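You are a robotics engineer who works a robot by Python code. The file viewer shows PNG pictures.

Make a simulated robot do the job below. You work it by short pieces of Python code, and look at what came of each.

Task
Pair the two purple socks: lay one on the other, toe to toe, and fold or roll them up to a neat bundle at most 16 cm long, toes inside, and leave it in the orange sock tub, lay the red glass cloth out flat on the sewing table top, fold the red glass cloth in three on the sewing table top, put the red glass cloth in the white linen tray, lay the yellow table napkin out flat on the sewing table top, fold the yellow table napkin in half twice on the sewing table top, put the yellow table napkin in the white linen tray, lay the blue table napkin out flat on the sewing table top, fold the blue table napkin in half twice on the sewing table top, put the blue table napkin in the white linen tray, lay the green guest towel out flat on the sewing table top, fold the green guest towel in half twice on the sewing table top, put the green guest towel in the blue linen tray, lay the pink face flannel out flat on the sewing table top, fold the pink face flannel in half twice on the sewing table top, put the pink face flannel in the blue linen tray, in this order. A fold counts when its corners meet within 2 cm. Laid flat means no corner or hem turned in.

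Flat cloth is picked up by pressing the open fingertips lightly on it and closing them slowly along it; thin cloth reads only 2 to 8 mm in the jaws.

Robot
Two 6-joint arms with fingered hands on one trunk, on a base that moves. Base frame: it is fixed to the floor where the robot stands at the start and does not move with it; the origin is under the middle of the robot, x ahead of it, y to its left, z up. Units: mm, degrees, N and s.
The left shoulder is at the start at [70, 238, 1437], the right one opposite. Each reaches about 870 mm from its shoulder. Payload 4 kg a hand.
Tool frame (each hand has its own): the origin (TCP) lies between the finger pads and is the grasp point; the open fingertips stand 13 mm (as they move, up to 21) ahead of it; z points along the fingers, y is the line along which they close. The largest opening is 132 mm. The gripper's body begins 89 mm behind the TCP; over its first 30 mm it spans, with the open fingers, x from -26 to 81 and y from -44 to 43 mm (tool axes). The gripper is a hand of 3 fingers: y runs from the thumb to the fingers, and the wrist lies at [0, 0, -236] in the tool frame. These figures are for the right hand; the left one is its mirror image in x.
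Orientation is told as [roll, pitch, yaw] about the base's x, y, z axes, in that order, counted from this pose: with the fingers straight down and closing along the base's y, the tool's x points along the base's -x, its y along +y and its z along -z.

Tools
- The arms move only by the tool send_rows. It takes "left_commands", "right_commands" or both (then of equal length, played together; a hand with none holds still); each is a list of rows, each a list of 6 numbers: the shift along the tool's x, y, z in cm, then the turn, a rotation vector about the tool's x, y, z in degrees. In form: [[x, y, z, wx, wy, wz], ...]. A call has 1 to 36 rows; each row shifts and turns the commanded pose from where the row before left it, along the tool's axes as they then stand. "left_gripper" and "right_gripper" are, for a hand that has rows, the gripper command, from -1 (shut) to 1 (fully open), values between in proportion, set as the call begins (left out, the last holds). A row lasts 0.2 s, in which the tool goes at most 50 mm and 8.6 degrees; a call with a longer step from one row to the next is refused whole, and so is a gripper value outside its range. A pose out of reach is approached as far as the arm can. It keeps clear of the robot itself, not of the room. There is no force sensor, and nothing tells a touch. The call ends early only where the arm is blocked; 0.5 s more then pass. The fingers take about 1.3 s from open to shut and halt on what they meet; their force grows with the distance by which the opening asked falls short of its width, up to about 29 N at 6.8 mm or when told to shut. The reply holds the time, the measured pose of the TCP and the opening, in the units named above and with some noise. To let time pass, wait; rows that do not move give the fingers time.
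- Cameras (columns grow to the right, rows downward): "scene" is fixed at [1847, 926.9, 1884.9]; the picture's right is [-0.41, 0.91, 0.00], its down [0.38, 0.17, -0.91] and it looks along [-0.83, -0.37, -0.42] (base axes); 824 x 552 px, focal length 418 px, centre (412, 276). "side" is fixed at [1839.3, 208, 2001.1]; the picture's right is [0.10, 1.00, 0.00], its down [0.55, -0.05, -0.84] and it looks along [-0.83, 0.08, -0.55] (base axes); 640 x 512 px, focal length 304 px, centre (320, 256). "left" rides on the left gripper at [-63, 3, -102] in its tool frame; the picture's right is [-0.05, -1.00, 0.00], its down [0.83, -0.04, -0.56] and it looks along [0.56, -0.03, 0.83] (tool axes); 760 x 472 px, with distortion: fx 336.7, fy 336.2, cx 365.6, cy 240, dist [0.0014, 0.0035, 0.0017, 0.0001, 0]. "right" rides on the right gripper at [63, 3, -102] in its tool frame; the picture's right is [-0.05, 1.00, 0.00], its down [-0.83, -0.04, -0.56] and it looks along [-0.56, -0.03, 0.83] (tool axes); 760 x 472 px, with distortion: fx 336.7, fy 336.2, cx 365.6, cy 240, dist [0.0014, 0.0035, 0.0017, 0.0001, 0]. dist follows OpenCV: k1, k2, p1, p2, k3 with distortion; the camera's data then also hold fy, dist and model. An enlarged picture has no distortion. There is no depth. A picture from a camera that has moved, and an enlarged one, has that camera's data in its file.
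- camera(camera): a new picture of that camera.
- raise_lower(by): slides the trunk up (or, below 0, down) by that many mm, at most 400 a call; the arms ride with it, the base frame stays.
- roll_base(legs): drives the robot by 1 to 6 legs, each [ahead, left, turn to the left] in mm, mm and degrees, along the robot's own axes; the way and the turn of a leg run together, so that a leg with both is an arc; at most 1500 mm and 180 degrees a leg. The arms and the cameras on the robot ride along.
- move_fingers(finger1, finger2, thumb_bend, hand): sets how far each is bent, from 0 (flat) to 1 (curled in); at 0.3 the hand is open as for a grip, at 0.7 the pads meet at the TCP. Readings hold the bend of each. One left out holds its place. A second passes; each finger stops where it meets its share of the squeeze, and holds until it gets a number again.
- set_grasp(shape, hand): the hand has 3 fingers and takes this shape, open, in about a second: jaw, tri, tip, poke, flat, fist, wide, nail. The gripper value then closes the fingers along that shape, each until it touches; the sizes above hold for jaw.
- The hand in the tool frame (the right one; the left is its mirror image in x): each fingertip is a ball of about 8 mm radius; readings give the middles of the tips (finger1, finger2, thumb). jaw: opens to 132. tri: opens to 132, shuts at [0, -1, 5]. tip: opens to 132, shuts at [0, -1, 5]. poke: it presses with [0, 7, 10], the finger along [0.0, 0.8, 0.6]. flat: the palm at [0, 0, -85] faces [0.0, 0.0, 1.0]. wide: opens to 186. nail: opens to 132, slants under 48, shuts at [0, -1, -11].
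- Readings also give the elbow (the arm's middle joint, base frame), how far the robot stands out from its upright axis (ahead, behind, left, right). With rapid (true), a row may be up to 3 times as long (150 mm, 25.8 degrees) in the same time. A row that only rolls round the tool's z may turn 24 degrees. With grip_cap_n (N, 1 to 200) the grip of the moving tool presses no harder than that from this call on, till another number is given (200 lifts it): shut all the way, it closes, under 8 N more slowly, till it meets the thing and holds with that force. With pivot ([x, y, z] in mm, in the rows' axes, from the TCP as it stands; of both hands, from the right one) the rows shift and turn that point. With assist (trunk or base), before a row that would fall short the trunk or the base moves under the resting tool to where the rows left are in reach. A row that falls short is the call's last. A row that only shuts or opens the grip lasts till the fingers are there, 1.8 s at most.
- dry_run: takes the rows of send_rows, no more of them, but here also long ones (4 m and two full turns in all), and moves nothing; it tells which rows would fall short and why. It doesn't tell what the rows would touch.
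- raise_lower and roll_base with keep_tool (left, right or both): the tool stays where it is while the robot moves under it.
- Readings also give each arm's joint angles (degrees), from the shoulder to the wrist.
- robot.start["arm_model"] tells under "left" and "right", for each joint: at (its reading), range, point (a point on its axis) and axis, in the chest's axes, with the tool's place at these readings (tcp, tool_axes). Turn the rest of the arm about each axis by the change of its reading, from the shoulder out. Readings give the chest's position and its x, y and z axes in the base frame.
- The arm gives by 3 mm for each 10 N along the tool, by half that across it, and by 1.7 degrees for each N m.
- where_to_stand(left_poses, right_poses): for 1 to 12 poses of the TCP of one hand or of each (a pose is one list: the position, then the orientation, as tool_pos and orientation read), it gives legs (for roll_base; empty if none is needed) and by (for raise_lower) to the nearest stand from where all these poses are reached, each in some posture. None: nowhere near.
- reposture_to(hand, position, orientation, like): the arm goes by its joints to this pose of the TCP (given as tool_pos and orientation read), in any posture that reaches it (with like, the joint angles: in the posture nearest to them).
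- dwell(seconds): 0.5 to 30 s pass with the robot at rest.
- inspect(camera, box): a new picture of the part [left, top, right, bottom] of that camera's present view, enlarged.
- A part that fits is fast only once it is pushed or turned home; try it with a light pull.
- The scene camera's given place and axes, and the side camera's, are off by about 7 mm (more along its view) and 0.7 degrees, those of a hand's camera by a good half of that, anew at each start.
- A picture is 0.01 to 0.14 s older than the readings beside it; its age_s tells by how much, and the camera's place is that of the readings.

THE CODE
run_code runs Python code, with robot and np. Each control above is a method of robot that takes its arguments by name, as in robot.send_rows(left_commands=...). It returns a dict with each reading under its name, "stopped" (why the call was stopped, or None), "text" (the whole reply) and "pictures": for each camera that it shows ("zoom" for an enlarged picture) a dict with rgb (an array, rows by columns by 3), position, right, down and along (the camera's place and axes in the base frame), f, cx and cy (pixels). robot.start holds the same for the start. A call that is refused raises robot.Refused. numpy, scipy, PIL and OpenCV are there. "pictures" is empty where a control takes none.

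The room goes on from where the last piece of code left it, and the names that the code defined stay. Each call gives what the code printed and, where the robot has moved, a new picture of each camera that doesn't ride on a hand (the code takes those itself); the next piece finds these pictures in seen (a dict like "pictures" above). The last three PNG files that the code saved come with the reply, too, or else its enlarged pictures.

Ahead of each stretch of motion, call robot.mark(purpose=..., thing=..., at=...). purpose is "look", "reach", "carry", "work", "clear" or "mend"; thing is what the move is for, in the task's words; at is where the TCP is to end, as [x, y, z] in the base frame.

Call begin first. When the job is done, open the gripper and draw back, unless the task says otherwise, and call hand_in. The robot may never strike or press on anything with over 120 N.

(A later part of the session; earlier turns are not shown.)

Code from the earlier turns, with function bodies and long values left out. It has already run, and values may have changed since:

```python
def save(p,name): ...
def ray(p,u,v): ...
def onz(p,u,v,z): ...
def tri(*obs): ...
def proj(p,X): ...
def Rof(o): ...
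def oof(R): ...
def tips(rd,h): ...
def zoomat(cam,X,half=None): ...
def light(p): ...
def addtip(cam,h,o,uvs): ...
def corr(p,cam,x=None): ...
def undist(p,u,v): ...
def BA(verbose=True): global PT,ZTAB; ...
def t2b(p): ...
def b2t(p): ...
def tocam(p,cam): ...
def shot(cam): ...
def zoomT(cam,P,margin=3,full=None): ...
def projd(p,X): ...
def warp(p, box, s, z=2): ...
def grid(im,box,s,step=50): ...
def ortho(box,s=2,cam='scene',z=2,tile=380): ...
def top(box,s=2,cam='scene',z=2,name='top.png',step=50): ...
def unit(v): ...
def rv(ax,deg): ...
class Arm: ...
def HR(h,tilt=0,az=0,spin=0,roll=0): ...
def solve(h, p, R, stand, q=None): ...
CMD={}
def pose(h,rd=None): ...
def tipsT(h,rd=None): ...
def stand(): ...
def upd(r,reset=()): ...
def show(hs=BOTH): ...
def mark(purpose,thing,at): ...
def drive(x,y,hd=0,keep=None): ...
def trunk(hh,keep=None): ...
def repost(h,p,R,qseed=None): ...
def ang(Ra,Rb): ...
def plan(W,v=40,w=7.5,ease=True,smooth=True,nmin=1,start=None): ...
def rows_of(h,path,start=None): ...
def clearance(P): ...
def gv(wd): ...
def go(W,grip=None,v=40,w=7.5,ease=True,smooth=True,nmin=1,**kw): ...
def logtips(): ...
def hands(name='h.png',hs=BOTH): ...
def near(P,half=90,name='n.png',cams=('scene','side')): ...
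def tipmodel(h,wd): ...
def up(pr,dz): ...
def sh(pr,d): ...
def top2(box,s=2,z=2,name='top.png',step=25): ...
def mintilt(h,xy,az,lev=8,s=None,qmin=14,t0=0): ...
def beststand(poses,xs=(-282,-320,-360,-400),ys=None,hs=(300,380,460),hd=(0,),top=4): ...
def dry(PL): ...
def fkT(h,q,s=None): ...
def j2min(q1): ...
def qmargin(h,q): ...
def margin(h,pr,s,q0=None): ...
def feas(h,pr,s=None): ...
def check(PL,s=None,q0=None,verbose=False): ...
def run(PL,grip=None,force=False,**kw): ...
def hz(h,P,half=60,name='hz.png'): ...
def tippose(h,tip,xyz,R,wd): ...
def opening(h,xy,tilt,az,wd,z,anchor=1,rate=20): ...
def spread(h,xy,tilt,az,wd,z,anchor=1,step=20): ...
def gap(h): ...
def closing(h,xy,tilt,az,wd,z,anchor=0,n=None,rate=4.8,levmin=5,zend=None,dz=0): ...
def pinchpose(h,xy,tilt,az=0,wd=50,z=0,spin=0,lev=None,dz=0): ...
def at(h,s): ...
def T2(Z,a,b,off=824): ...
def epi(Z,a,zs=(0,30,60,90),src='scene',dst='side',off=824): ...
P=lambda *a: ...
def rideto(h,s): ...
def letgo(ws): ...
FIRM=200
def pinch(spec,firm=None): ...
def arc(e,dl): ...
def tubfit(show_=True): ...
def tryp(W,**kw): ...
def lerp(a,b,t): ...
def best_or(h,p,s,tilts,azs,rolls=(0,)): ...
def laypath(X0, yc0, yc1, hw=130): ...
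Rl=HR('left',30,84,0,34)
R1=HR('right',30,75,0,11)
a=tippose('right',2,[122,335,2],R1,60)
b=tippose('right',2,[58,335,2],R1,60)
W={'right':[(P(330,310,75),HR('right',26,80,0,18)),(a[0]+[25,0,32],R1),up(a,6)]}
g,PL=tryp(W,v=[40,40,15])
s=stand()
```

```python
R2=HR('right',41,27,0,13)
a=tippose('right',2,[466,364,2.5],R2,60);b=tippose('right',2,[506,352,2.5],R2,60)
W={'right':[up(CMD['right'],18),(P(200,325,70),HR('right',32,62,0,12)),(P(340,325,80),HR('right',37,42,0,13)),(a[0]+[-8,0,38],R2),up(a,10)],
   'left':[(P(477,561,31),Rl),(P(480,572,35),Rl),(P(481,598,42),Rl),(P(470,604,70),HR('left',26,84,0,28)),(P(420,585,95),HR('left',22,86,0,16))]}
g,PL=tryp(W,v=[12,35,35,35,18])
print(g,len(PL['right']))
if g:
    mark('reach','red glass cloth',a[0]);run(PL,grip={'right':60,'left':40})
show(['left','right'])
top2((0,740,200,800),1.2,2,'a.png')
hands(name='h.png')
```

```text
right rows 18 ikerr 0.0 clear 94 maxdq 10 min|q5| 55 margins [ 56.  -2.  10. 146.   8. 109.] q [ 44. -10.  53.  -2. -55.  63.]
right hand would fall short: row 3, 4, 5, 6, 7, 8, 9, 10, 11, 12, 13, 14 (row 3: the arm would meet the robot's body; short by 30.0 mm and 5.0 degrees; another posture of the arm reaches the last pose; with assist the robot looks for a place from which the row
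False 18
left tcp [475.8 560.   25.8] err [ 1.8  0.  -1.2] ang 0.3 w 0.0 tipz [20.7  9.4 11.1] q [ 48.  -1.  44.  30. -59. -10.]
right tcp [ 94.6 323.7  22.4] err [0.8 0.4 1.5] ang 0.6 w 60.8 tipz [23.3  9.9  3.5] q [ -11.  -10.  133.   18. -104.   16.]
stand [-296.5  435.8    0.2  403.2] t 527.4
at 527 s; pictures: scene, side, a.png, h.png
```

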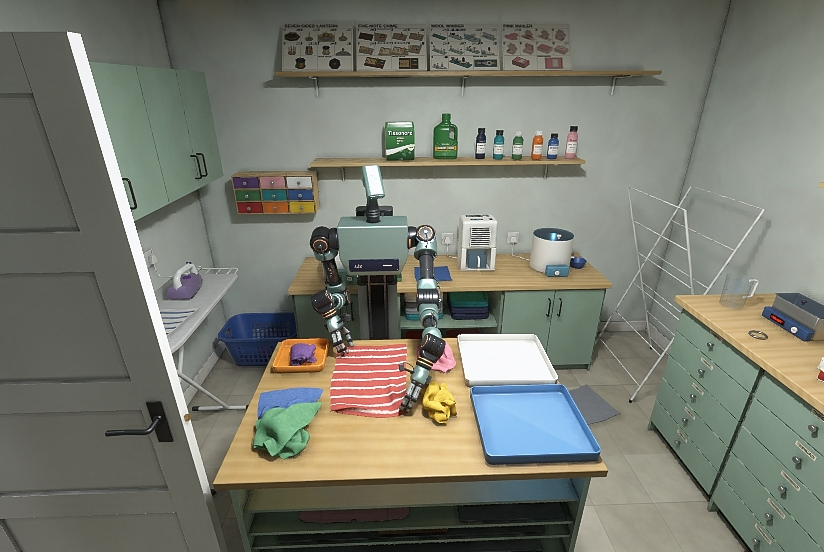

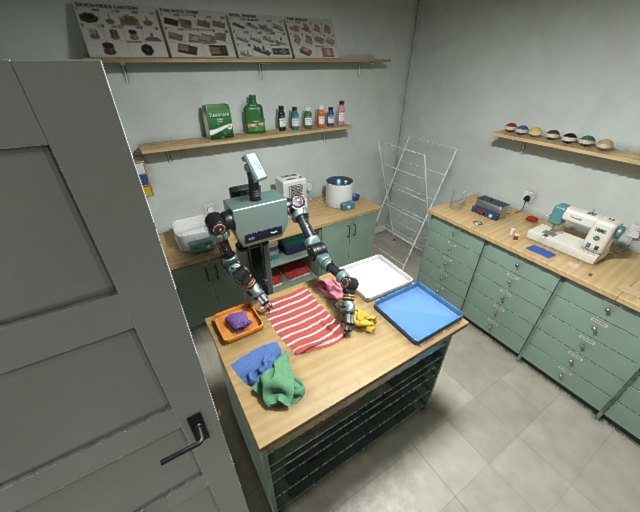

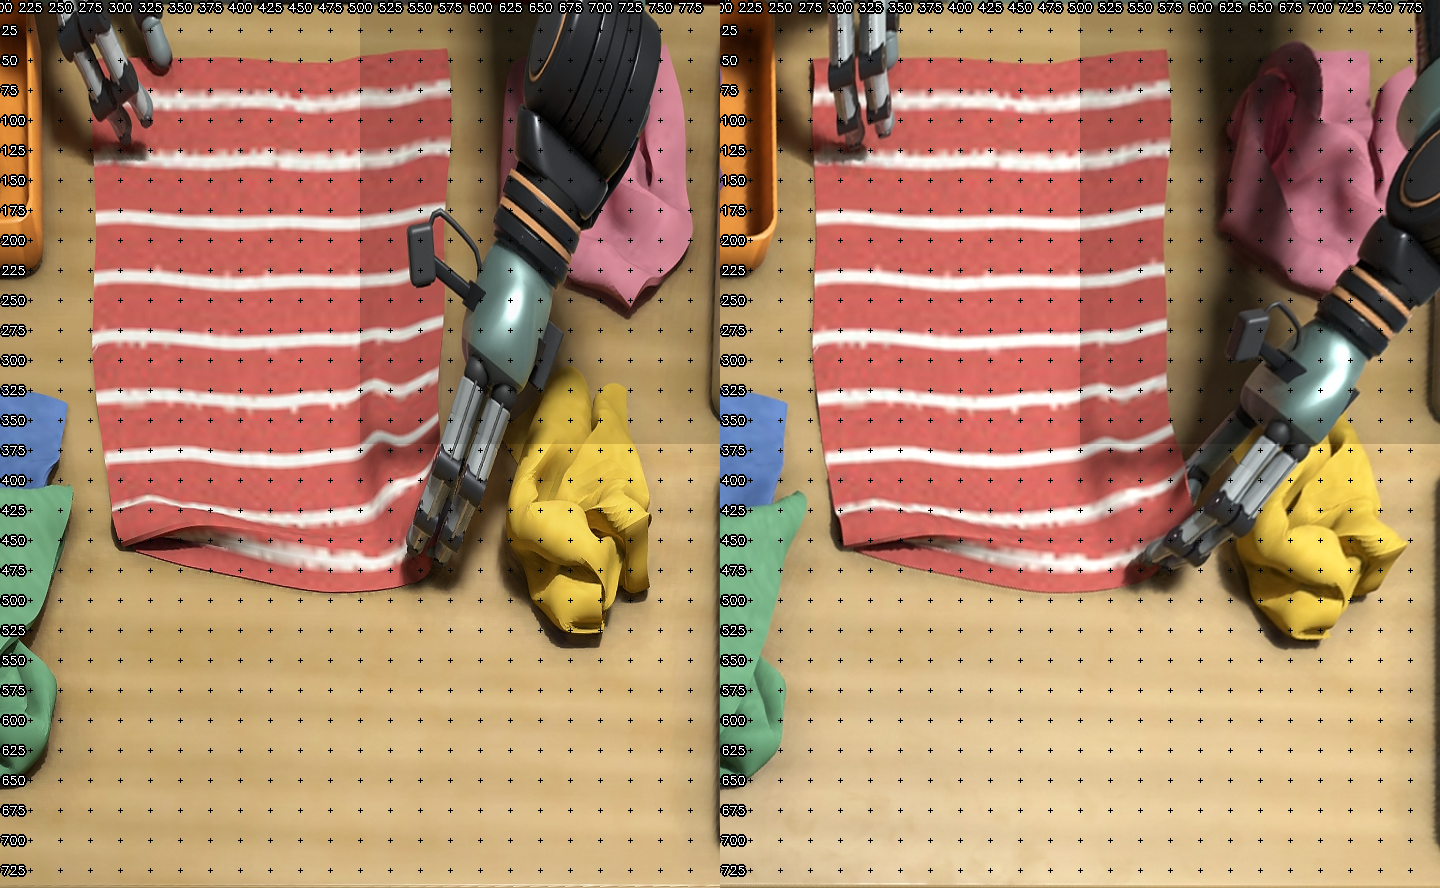

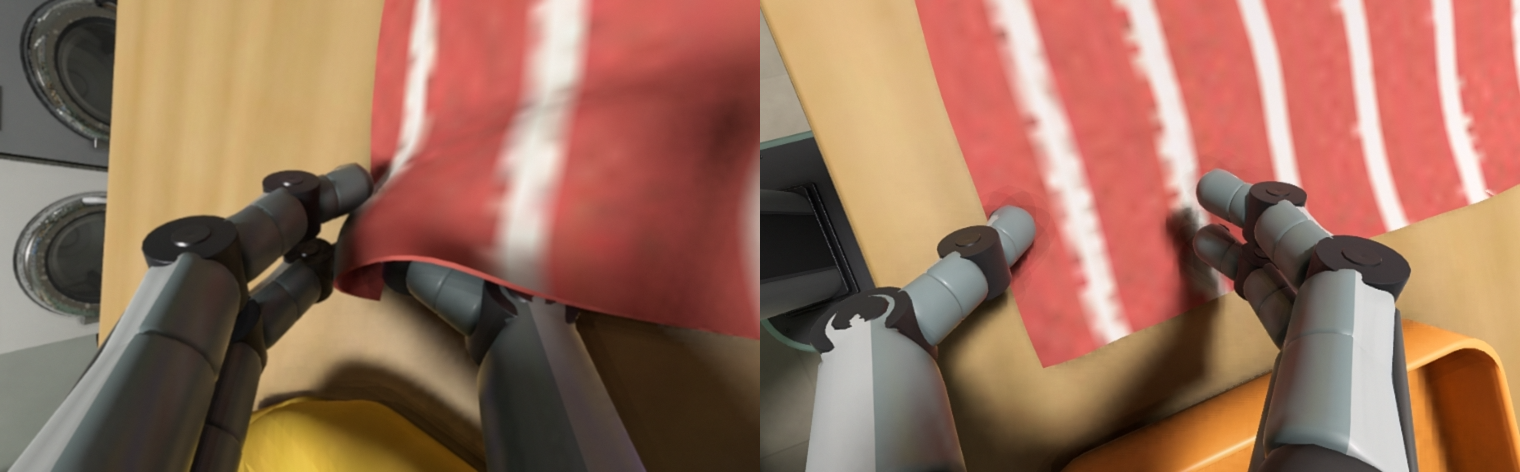

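```python
Rl2=HR('left',36,72,0,34)
W={'right':[up(CMD['right'],14),(P(200,312,62),HR('right',32,75,0,12)),(P(350,315,75),HR('right',38,56,0,13)),(a[0]+[-10,-4,38],HR('right',41,31,0,13)),up(a,10)],
   'left':[(P(480,561,31),Rl),(P(498,570,35),Rl2),(P(506,594,42),Rl2),(P(485,602,72),HR('left',30,78,0,30)),(P(420,585,95),HR('left',22,86,0,16))]}
g,PL=tryp(W,v=[10,35,35,35,18])
print(g,len(PL['right']))
if g:
    mark('reach','red glass cloth',a[0]);run(PL,grip={'right':60,'left':40})
    show(['left','right'])
    top2((0,740,200,800),1.2,2,'a.png')
    hands(name='h.png')
```

```text
True 18
left tcp [421.  584.6  92.8] err [ 1.  -0.4 -2.2] ang 0.3 w 41.5 tipz [92.7 84.3 72.4] q [ 52.  -0.  57.  20. -91.   5.]
right tcp [479.8 327.8  31.2] err [-0.8 -1.7 -1.1] ang 0.3 w 59.9 tipz [35.6 18.7 11.6] q [ 42. -10.  56.  -2. -56.  63.]
stand [-293.8  435.5    0.2  403.5] t 531.6
at 532 s; pictures: scene, side, a.png, h.png
```

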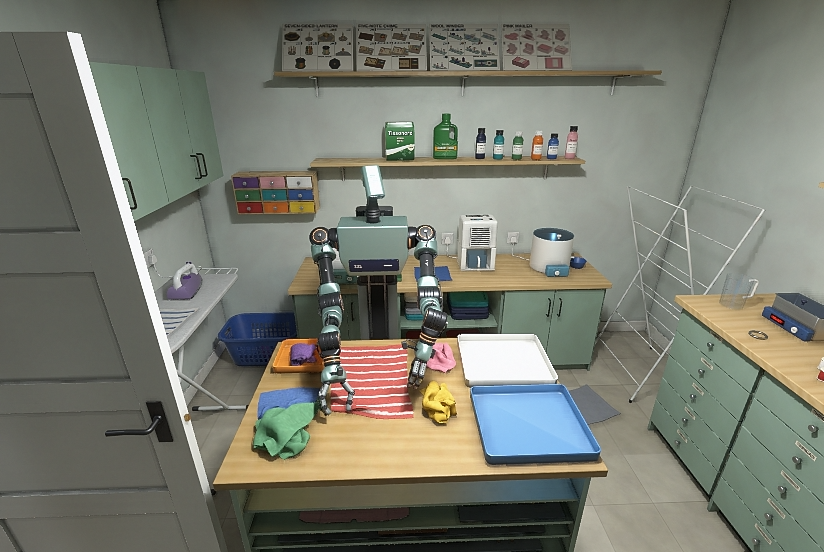

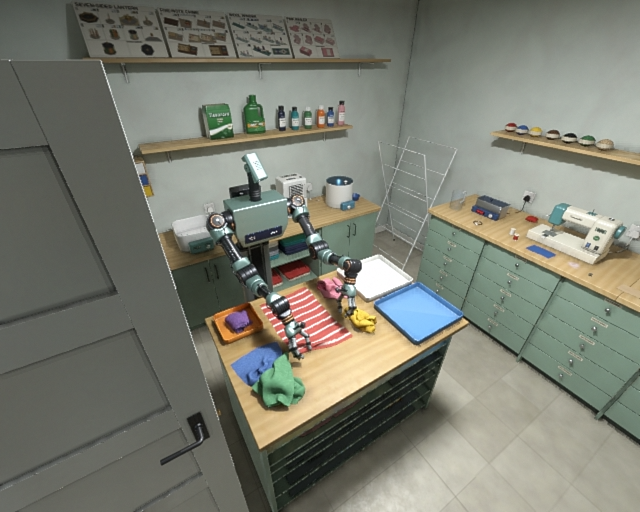

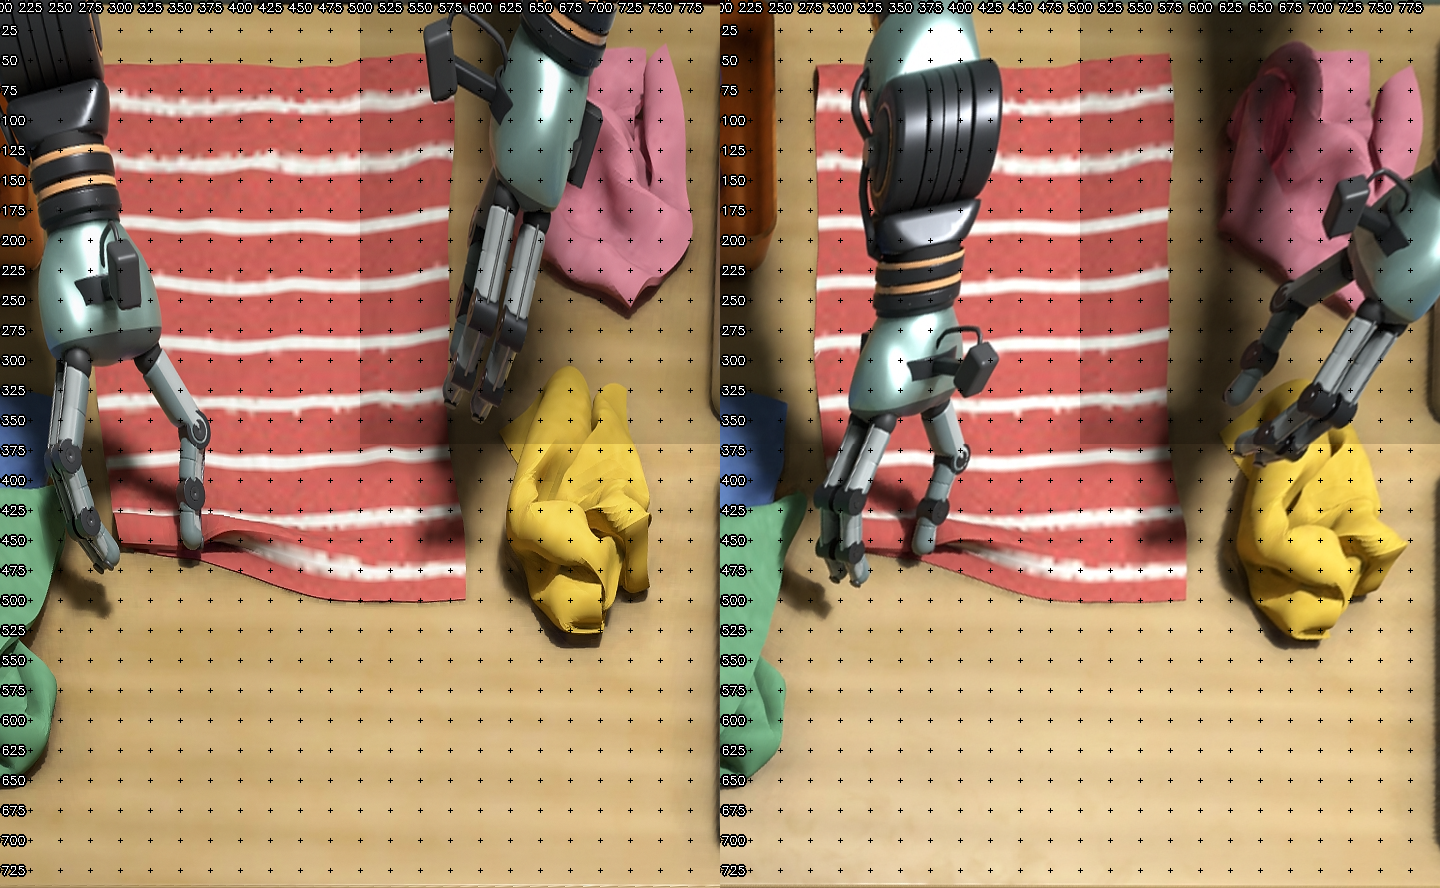

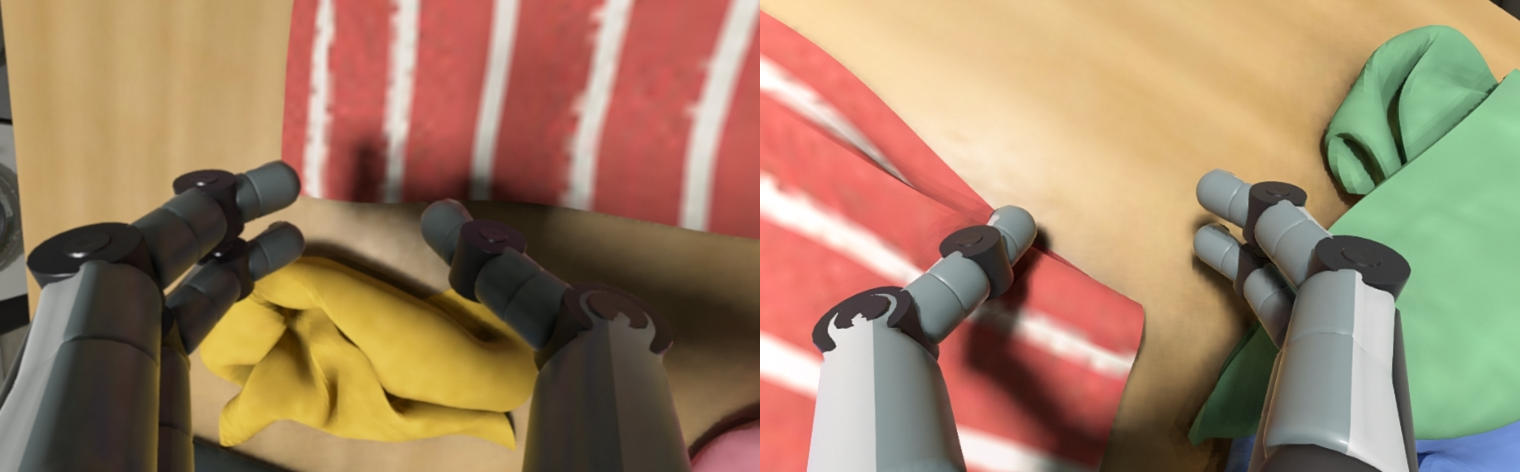

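```python
top2((400,540,270,480),3.4,2,'a.png',step=10)
print(tipsT('right'))
```

```text
[[507.8 301.1  43.6]
 [493.6 289.5  26.7]
 [465.4 362.2  19.6]]
at 532 s; pictures: a.png
```

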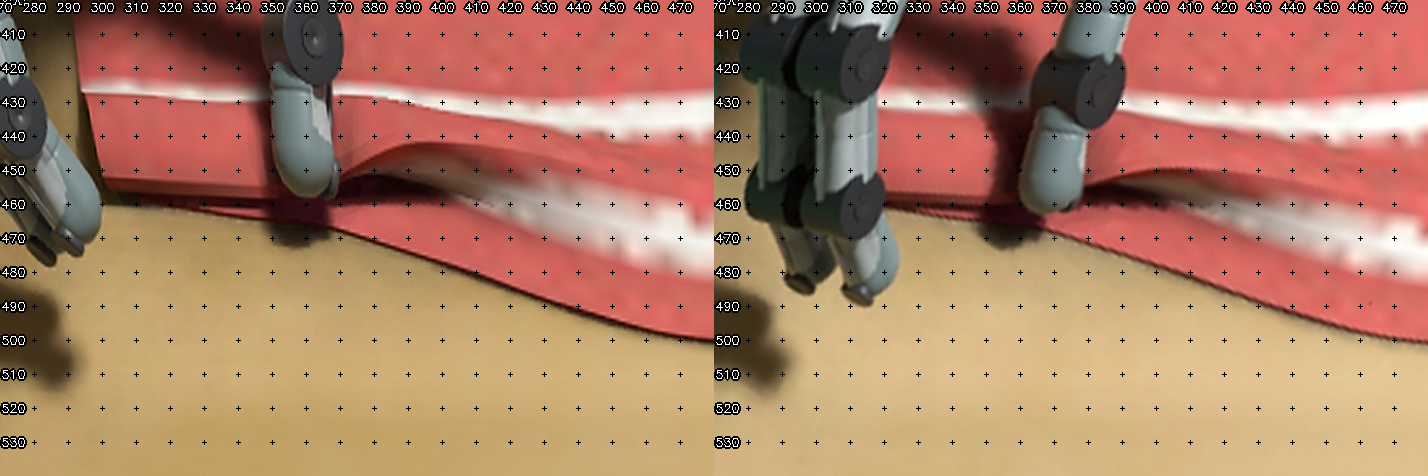

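```python
R2=HR('right',42,36,0,12)
a=tippose('right',2,[467,392,2.0],R2,60);b=tippose('right',2,[502,386,2.0],R2,60)
print([round(float(margin('right',p,stand())),1) for p in (a,b)])
g,PL=tryp({'right':[(a[0]+[3,-3,9],R2),a]},v=[12,4])
print(g)
if g:
    mark('work','red glass cloth',b[0]);run(PL);show(['right'])
    run(plan({'right':[b]},v=8));show(['right'])
    top2((380,560,260,520),2.8,2,'a.png',step=10)
    hands(hs=['right'],name='h.png')
```

```text
[15.4, -10.1]
True
right tcp [488.1 358.3  23. ] err [ 1.3 -1.7  1.9] ang 0.3 w 59.1 tipz [27.   9.8  3.9] q [ 46. -10.  47.   7. -52.  52.]
stand [-294.3  435.6    0.2  403.6] t 533.2
right rows 6 ikerr 34.2 clear 138 maxdq 14 min|q5| 35 margins [106.   8.   2. 151.  65. 120.] q [ 64.  -8.  12.  13. -36.  48.]
Traceback (most recent call last):
  File "code212", line 8, in <module>
    run(plan({'right':[b]},v=8));show(['right'])
    ~~~^^^^^^^^^^^^^^^^^^^^^^^^^
  File "code33", line 30, in run
    assert ok,'path fails my check'
           ^^
AssertionError: path fails my check
at 533 s; pictures: scene, side
```

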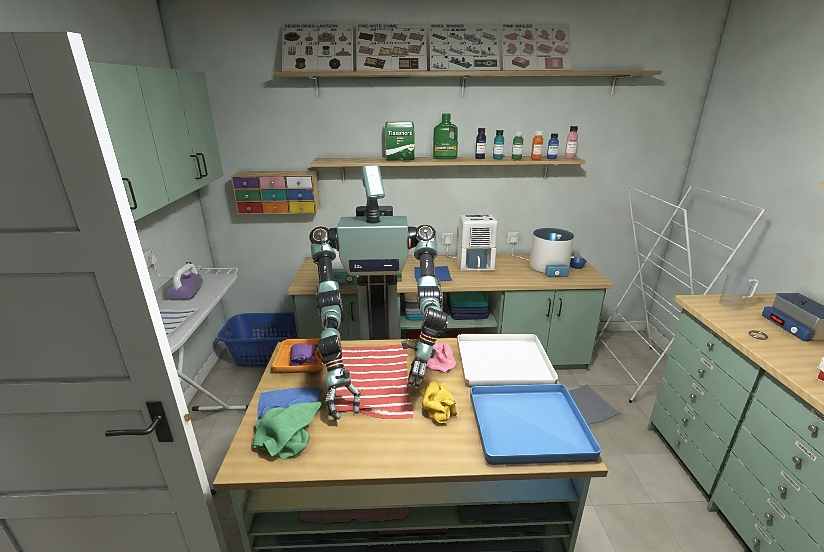

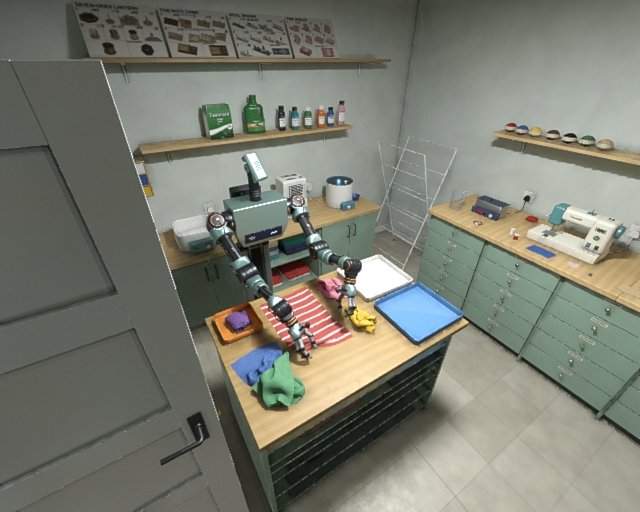

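```python
out=[]
for t in (44,47,50):
    for az in (26,30,34):
        out.append((round(float(margin('right',tippose('right',2,[502,384,2.0],HR('right',t,az,0,13),60),stand())),1),t,az))
print(sorted(out,reverse=True)[:4]);_,t,az=sorted(out,reverse=True)[0]
R3=HR('right',t,az,0,13)
b=tippose('right',2,[502,384,2.0],R3,60)
g,PL=tryp({'right':[b]},v=8)
if g:
    run(PL);show(['right'])
    top2((380,560,260,520),2.8,2,'a.png',step=10)
    hands(hs=['right'],name='h.png')
```

```text
[(16.0, 50, 26), (15.3, 47, 26), (15.1, 50, 30), (13.4, 47, 30)]
right tcp [514.7 348.3  22.5] err [-0.8 -0.7  1.2] ang 0.6 w 61.1 tipz [28.7  9.2  3.3] q [ 47. -10.  42.   4. -38.  60.]
stand [-295.2  435.9    0.2  402.5] t 534.5
at 535 s; pictures: scene, side, a.png, h.png
```

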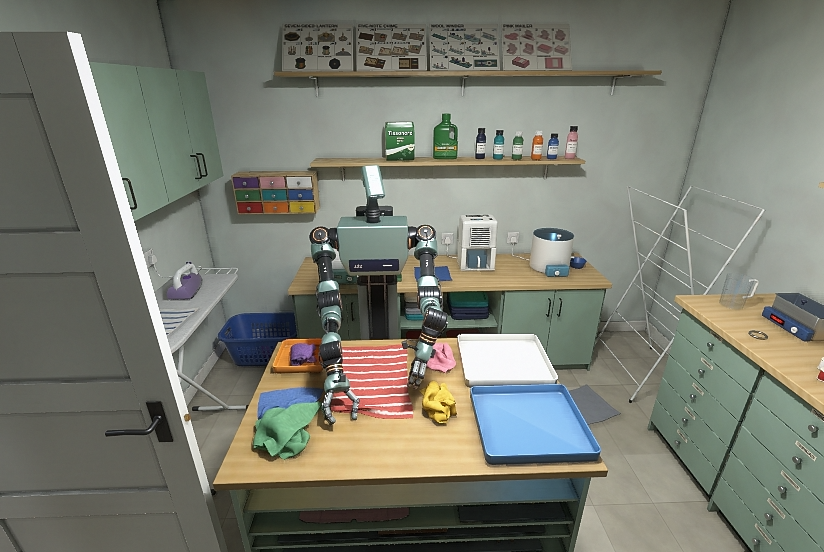

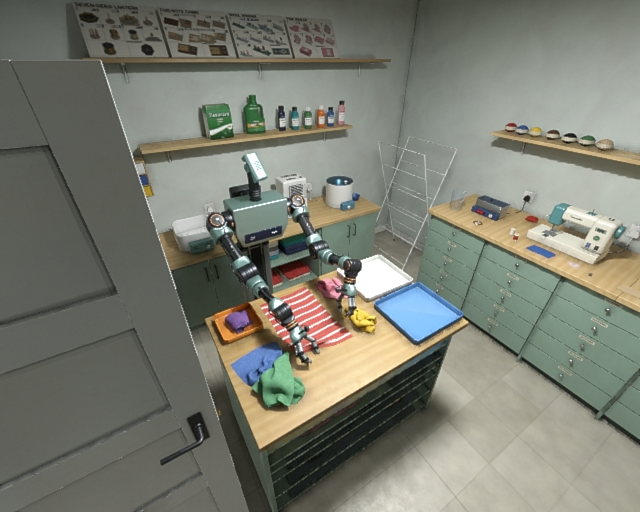

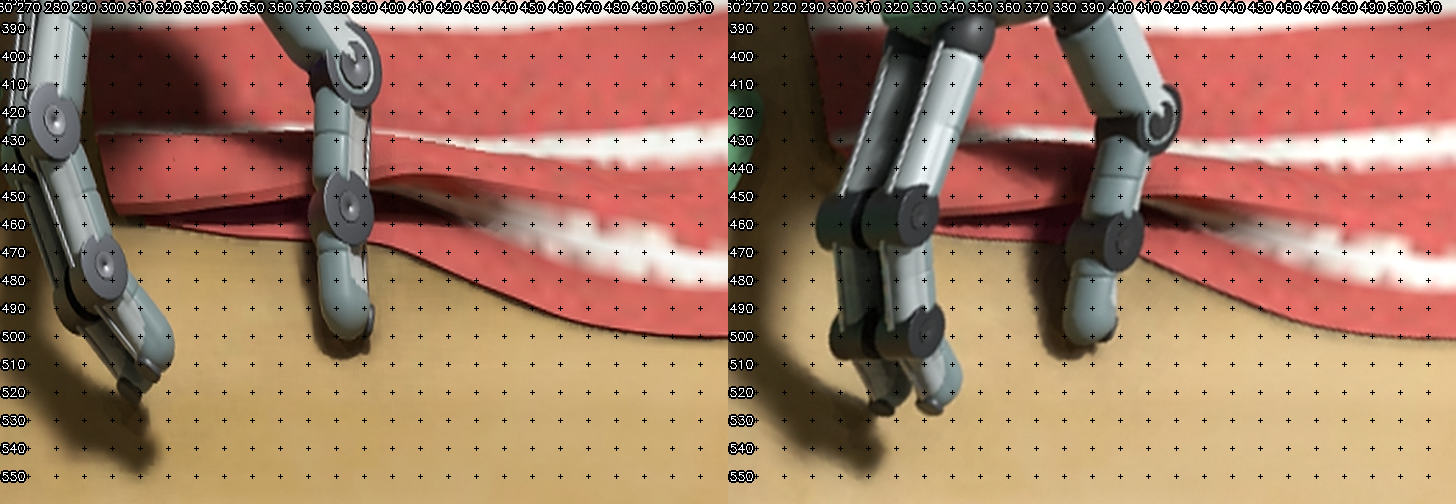

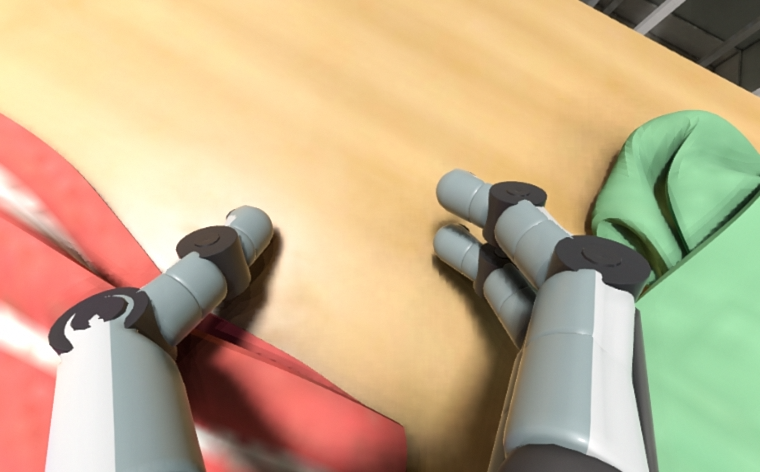

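```python
R4=HR('right',30,25,0,17)
a=tippose('right',2,[450,324,2.5],R4,60);b=tippose('right',2,[408,322,2.5],R4,60)
print([round(float(margin('right',p,stand())),1) for p in (a,b)])
g,PL=tryp({'right':[sh(CMD['right'],[-4,-4,22]),up(a,24),a]},v=[15,25,7])
print(g,len(PL['right']))
if g:
    mark('mend','red glass cloth',b[0]);run(PL);show(['right'])
    run(plan({'right':[b]},v=6));show(['right'])
    top2((340,540,260,520),2.8,2,'a.png',step=10)
    hands(hs=['right'],name='h.png')
```

```text
[14.2, 5.0]
True 10
right tcp [462.5 288.9  27.5] err [-1.  -1.4  2.2] ang 0.4 w 59.0 tipz [32.  18.9  5.1] q [ 44. -10.  56. -12. -66.  67.]
stand [-295.4  435.9    0.2  402.7] t 537.0
right tcp [421.2 287.9  27.7] err [-0.2 -0.4  2.4] ang 0.7 w 60.1 tipz [32.4 19.2  4.7] q [ 35. -12.  72. -14. -72.  65.]
stand [-294.9  435.8    0.2  402.6] t 539.2
at 539 s; pictures: scene, side, a.png, h.png
```

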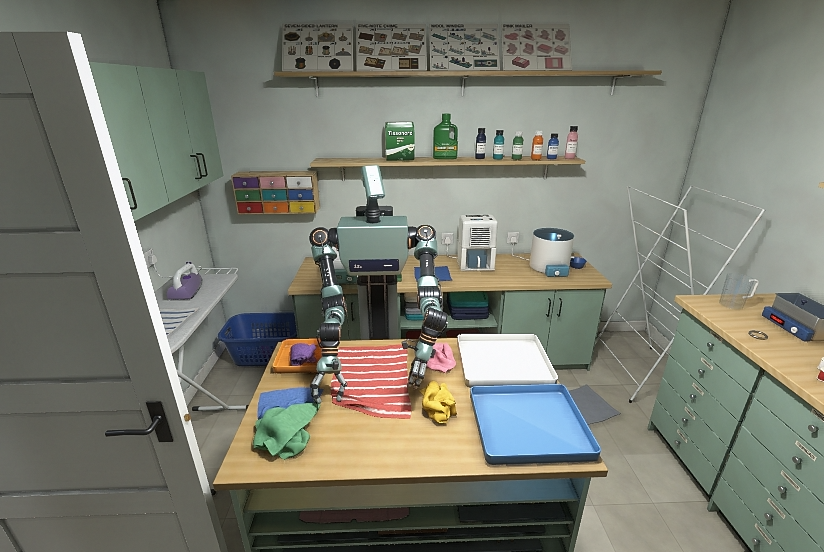

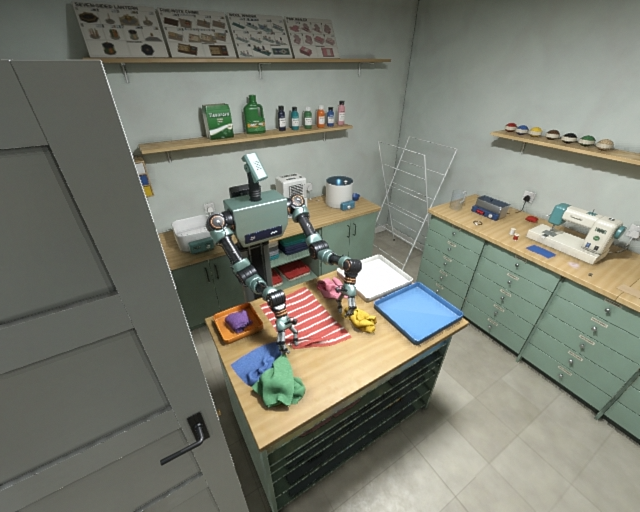

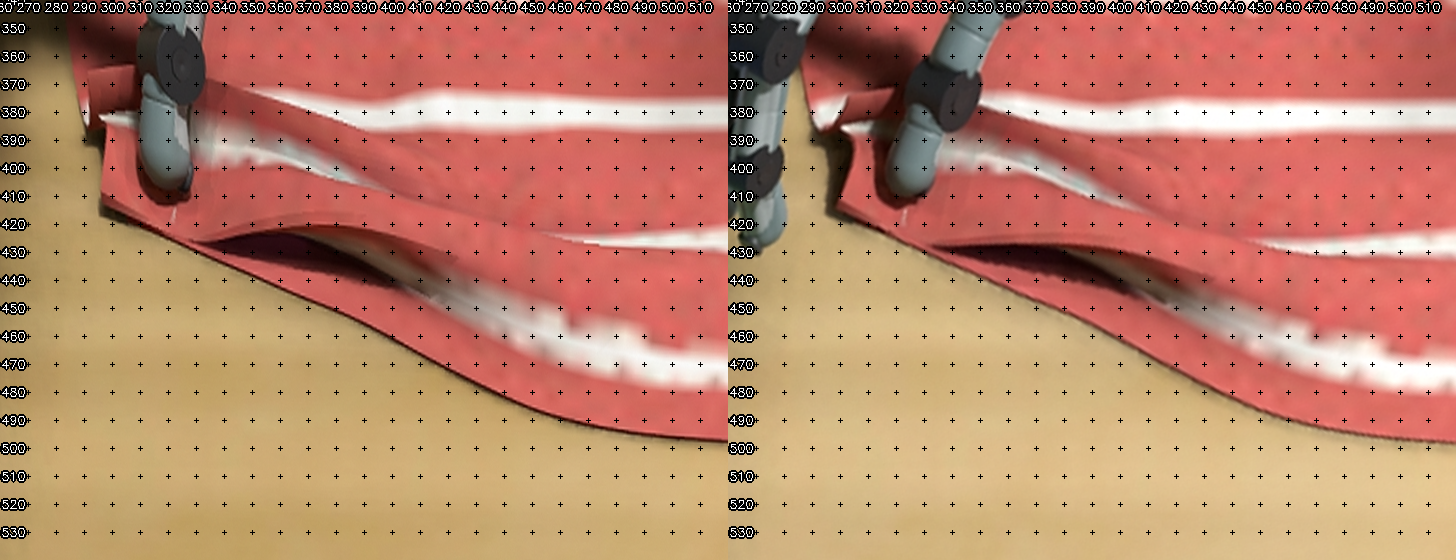

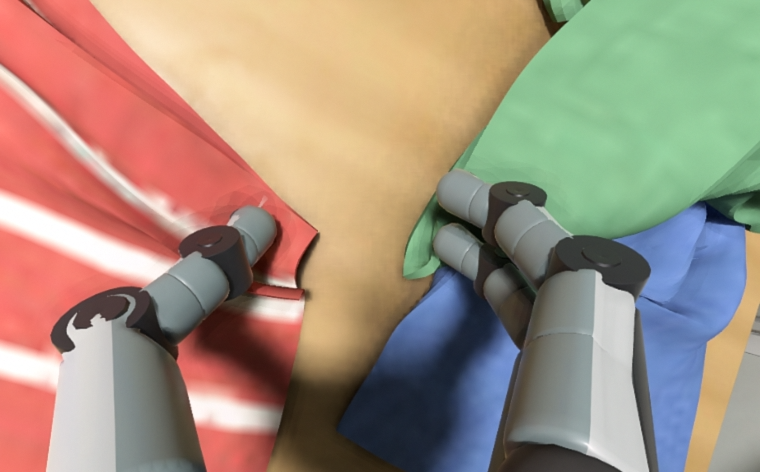

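```python
s=list(stand())
for hh in (402,350,320):
    s[3]=hh
    for p in ([447,400,2],[510,408,2]):
        out=[]
        for t in (25,30,35,40,45,50):
            for az in (25,35,45,55,65):
                out.append((round(float(margin('right',tippose('right',2,p,HR('right',t,az,0,12),60),tuple(s))),1),t,az))
        print(hh,p,[o for o in sorted(out,key=lambda o:(o[1],-o[0])) if o[0]>6][:6])
```

```text
402 [447, 400, 2] [(11.8, 25, 35), (7.5, 25, 25), (6.4, 25, 45), (14.7, 30, 45), (10.1, 30, 35), (15.8, 35, 45)]
402 [510, 408, 2] [(10.7, 50, 25)]
350 [447, 400, 2] [(14.9, 25, 45), (10.2, 25, 35), (8.7, 25, 55), (15.1, 30, 55), (14.5, 30, 45), (8.9, 30, 35)]
350 [510, 408, 2] [(9.3, 40, 25), (12.7, 45, 25), (10.3, 45, 35), (14.5, 50, 35), (11.7, 50, 25)]
320 [447, 400, 2] [(14.6, 25, 45), (12.3, 25, 55), (10.0, 25, 35), (17.7, 30, 55), (14.4, 30, 45), (8.8, 30, 35)]
320 [510, 408, 2] [(13.5, 40, 25), (8.0, 40, 35), (14.7, 45, 35), (11.9, 45, 25), (18.3, 50, 35), (11.0, 50, 25)]
at 539 s; pictures: none, as the robot has not moved
```

```python
R4=HR('right',28,42,0,12)
a=tippose('right',2,[448,403,1.0],R4,60);b=tippose('right',2,[505,408,1.5],HR('right',49,27,0,13),60)
g,PL=tryp({'right':[up(CMD['right'],26),(a[0]+[6,-8,34],R4),(a[0]+[3,0,12],R4)]},v=[15,25,12])
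print(g,len(PL['right']))
if g:
    mark('mend','red glass cloth',b[0]);run(PL);show(['right']);print(tipsT('right'))
    top2((340,540,260,520),2.8,2,'a.png',step=10)
    hands(hs=['right'],name='h.png')
```

```text
True 9
right tcp [474.5 373.   30.8] err [-0.1 -0.9 -1.8] ang 0.3 w 60.9 tipz [31.8 19.3 10. ] q [ 56. -13.  36.  -2. -63.  55.]
stand [-293.3  436.3    0.2  403. ] t 542.0
[[509.3 354.   39.8]
 [495.2 337.8  27.3]
 [450.1 403.1  18. ]]
at 542 s; pictures: scene, side, a.png, h.png
```

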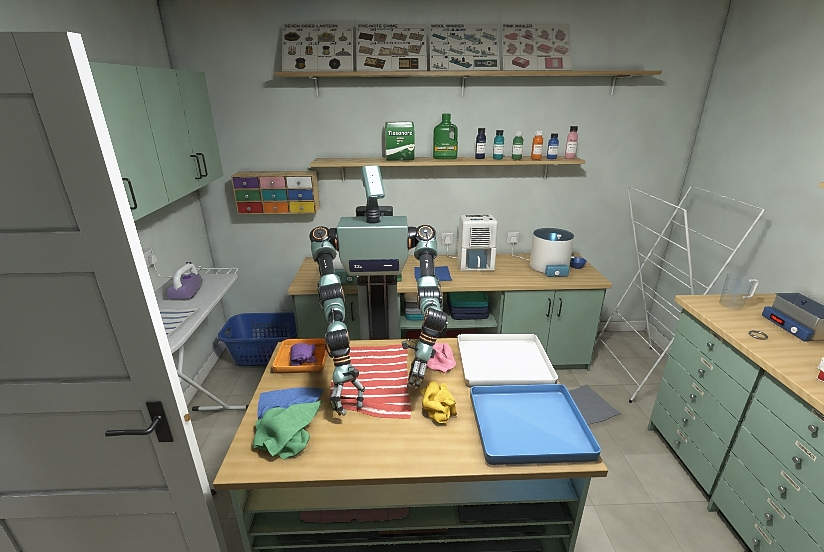

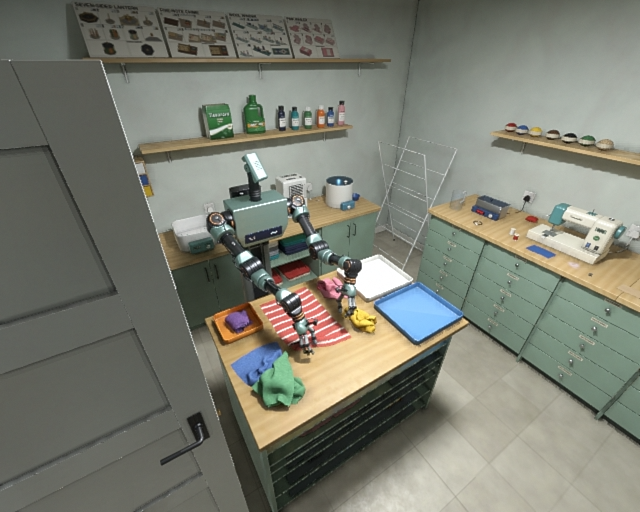

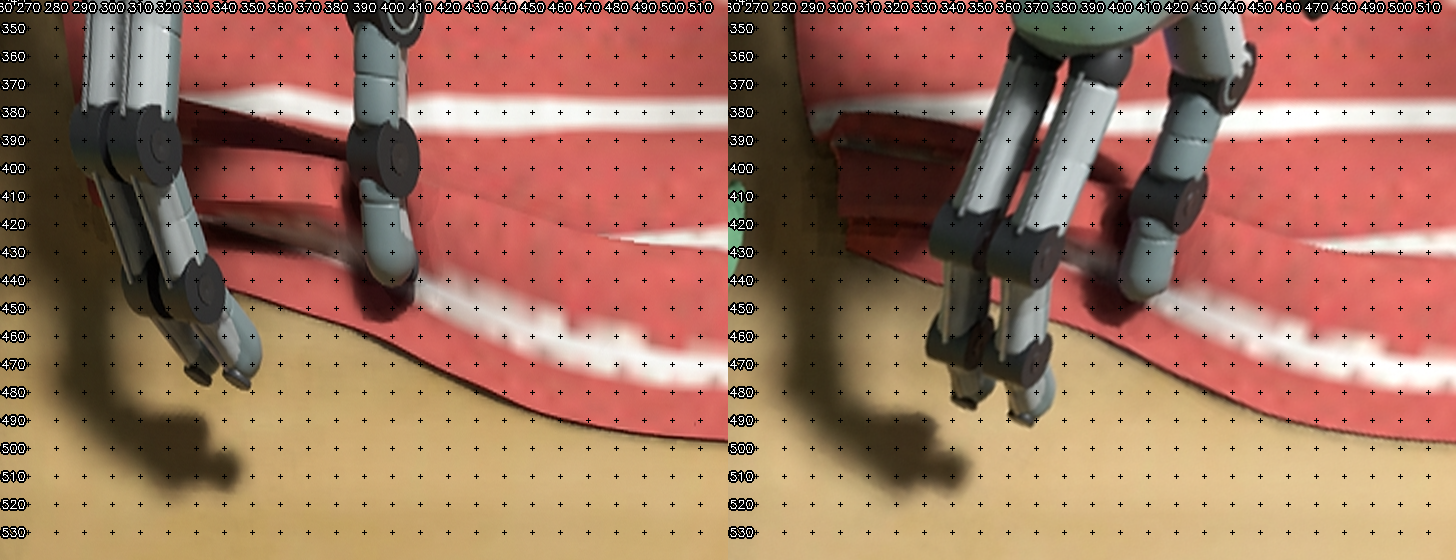

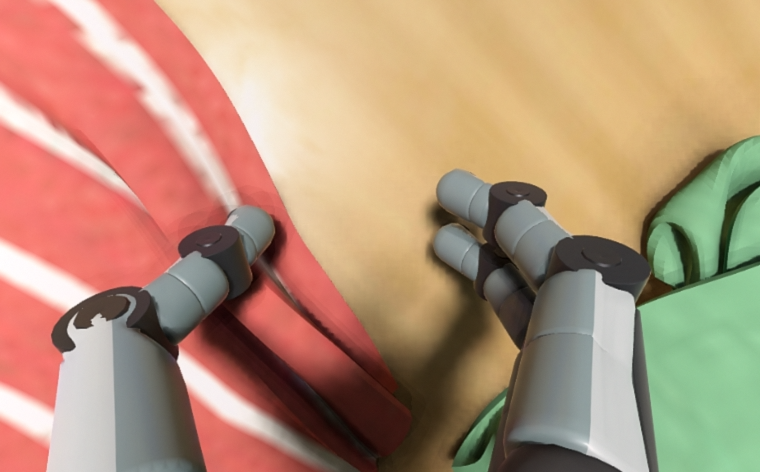

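```python
R4=HR('right',26,40,0,12)
a=tippose('right',2,[438,370,1.0],R4,60);b=tippose('right',2,[496,366,1.5],HR('right',42,24,0,13),60)
print([round(float(margin('right',p,stand())),1) for p in (a,b)])
g,PL=tryp({'right':[(a[0]+[6,3,11],R4),a]},v=[15,4])
if g:
    run(PL);show(['right'])
    g,PL=tryp({'right':[b]},v=8)
    if g: run(PL)
    show(['right']);print(tipsT('right'))
    top2((340,540,260,520),2.8,2,'a.png',step=10)
    hands(hs=['right'],name='h.png')
```

```text
[15.7, 16.7]
right tcp [459.6 339.9  24.9] err [-1.  -0.3  4.2] ang 0.5 w 59.9 tipz [25.3 13.3  6.2] q [ 51. -11.  45.  -2. -68.  55.]
stand [-295.1  436.5    0.2  403.1] t 543.9
right tcp [506.7 331.1  24.4] err [-1.9  0.3  3.2] ang 0.6 w 59.2 tipz [28.8 11.6  3.8] q [ 50. -10.  41.  -4. -47.  68.]
stand [-295.3  436.3    0.2  403. ] t 545.7
[[533.3 302.9  36.8]
 [518.8 292.2  19.6]
 [494.9 365.8  11.8]]
at 546 s; pictures: scene, side, a.png, h.png
```

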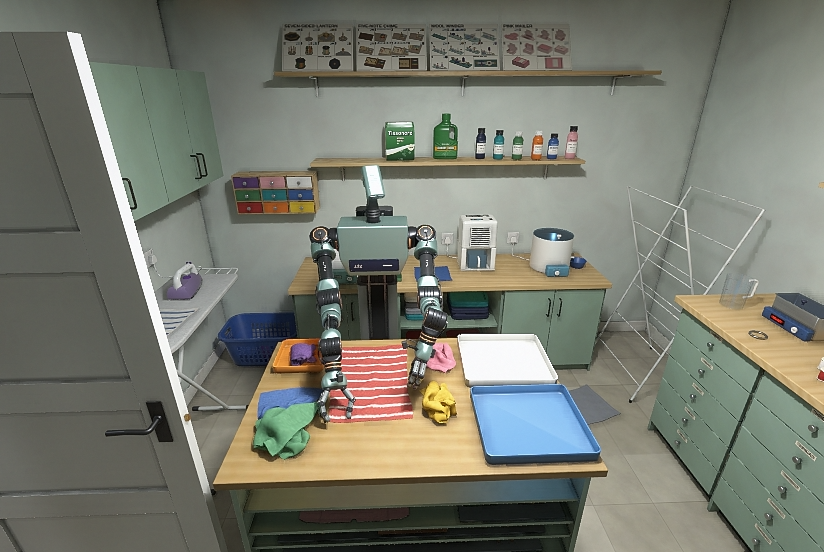

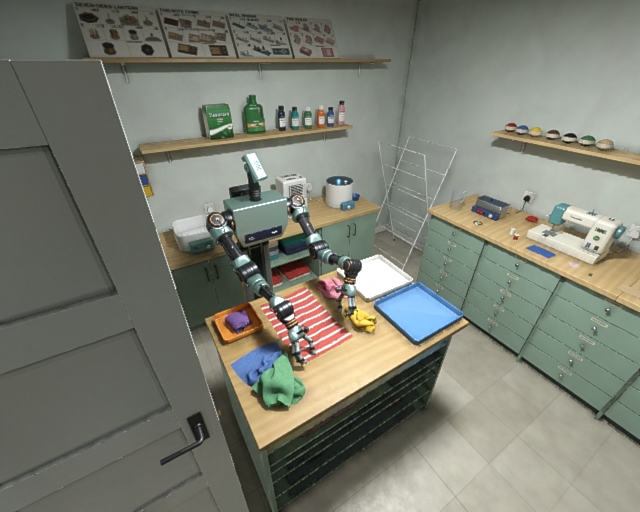

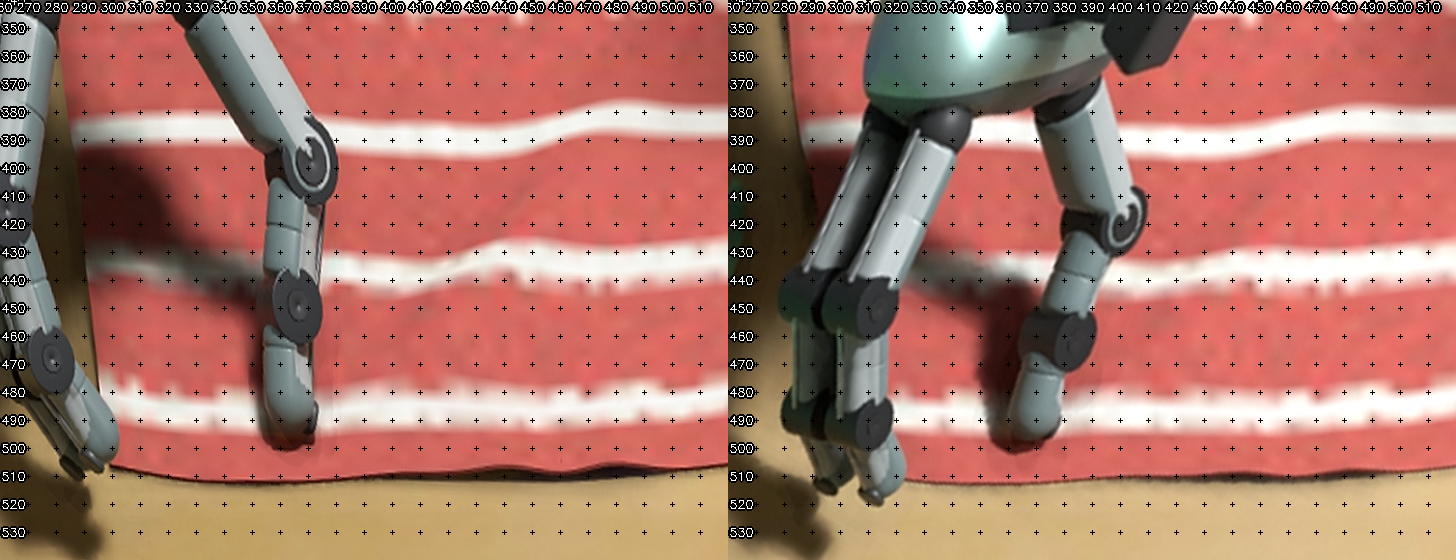

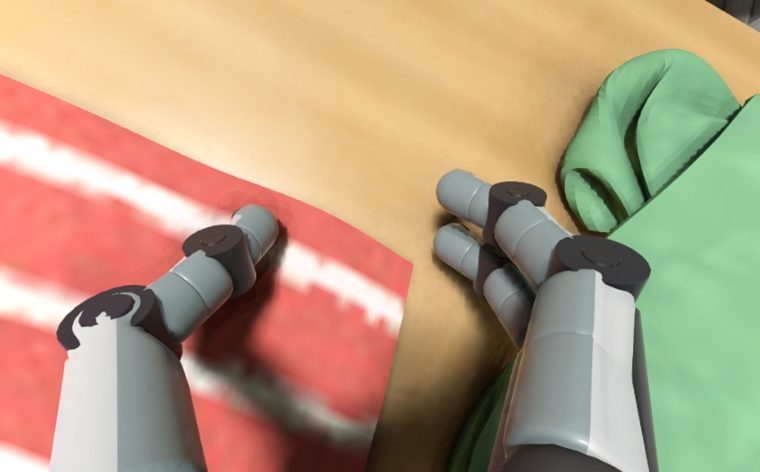

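```python
top2((0,600,220,640),1.6,2,'a.png')
s=stand();print(s)
for hh in (403,360,330):
  for tilt in (6,10,15,20):
    r=[]
    for h,y in (('right',303),('left',555)):
        sp=dict(xy=(357,y),tilt=tilt,az=88,wd=80,z=2,anchor=-1)
        c=closing(h,**sp)
        r+= [round(float(margin(h,p,(s[0],s[1],s[2],hh))),1) for p in (c[0],c[-1])]
    print(hh,tilt,r)
print(FIRM)
```

```text
(np.float64(-295.30050045758014), np.float64(436.32788637617784), 0.21000000000000085, np.float64(403.0))
403 6 [18.1, 14.9, 18.1, 12.9]
403 10 [18.1, 19.3, 19.2, 17.9]
403 15 [18.5, 23.0, 19.5, 22.0]
403 20 [19.3, 25.4, 20.2, 24.6]
360 6 [11.6, 19.1, 12.6, 17.5]
360 10 [11.7, 20.7, 12.7, 21.6]
360 15 [12.2, 21.4, 13.1, 22.3]
360 20 [13.2, 22.8, 13.9, 23.5]
330 6 [7.5, 16.7, 8.6, 18.0]
330 10 [7.7, 16.6, 8.7, 17.7]
330 15 [8.3, 17.4, 9.2, 18.3]
330 20 [9.3, 18.8, 10.1, 19.6]
200
at 546 s; pictures: a.png
```

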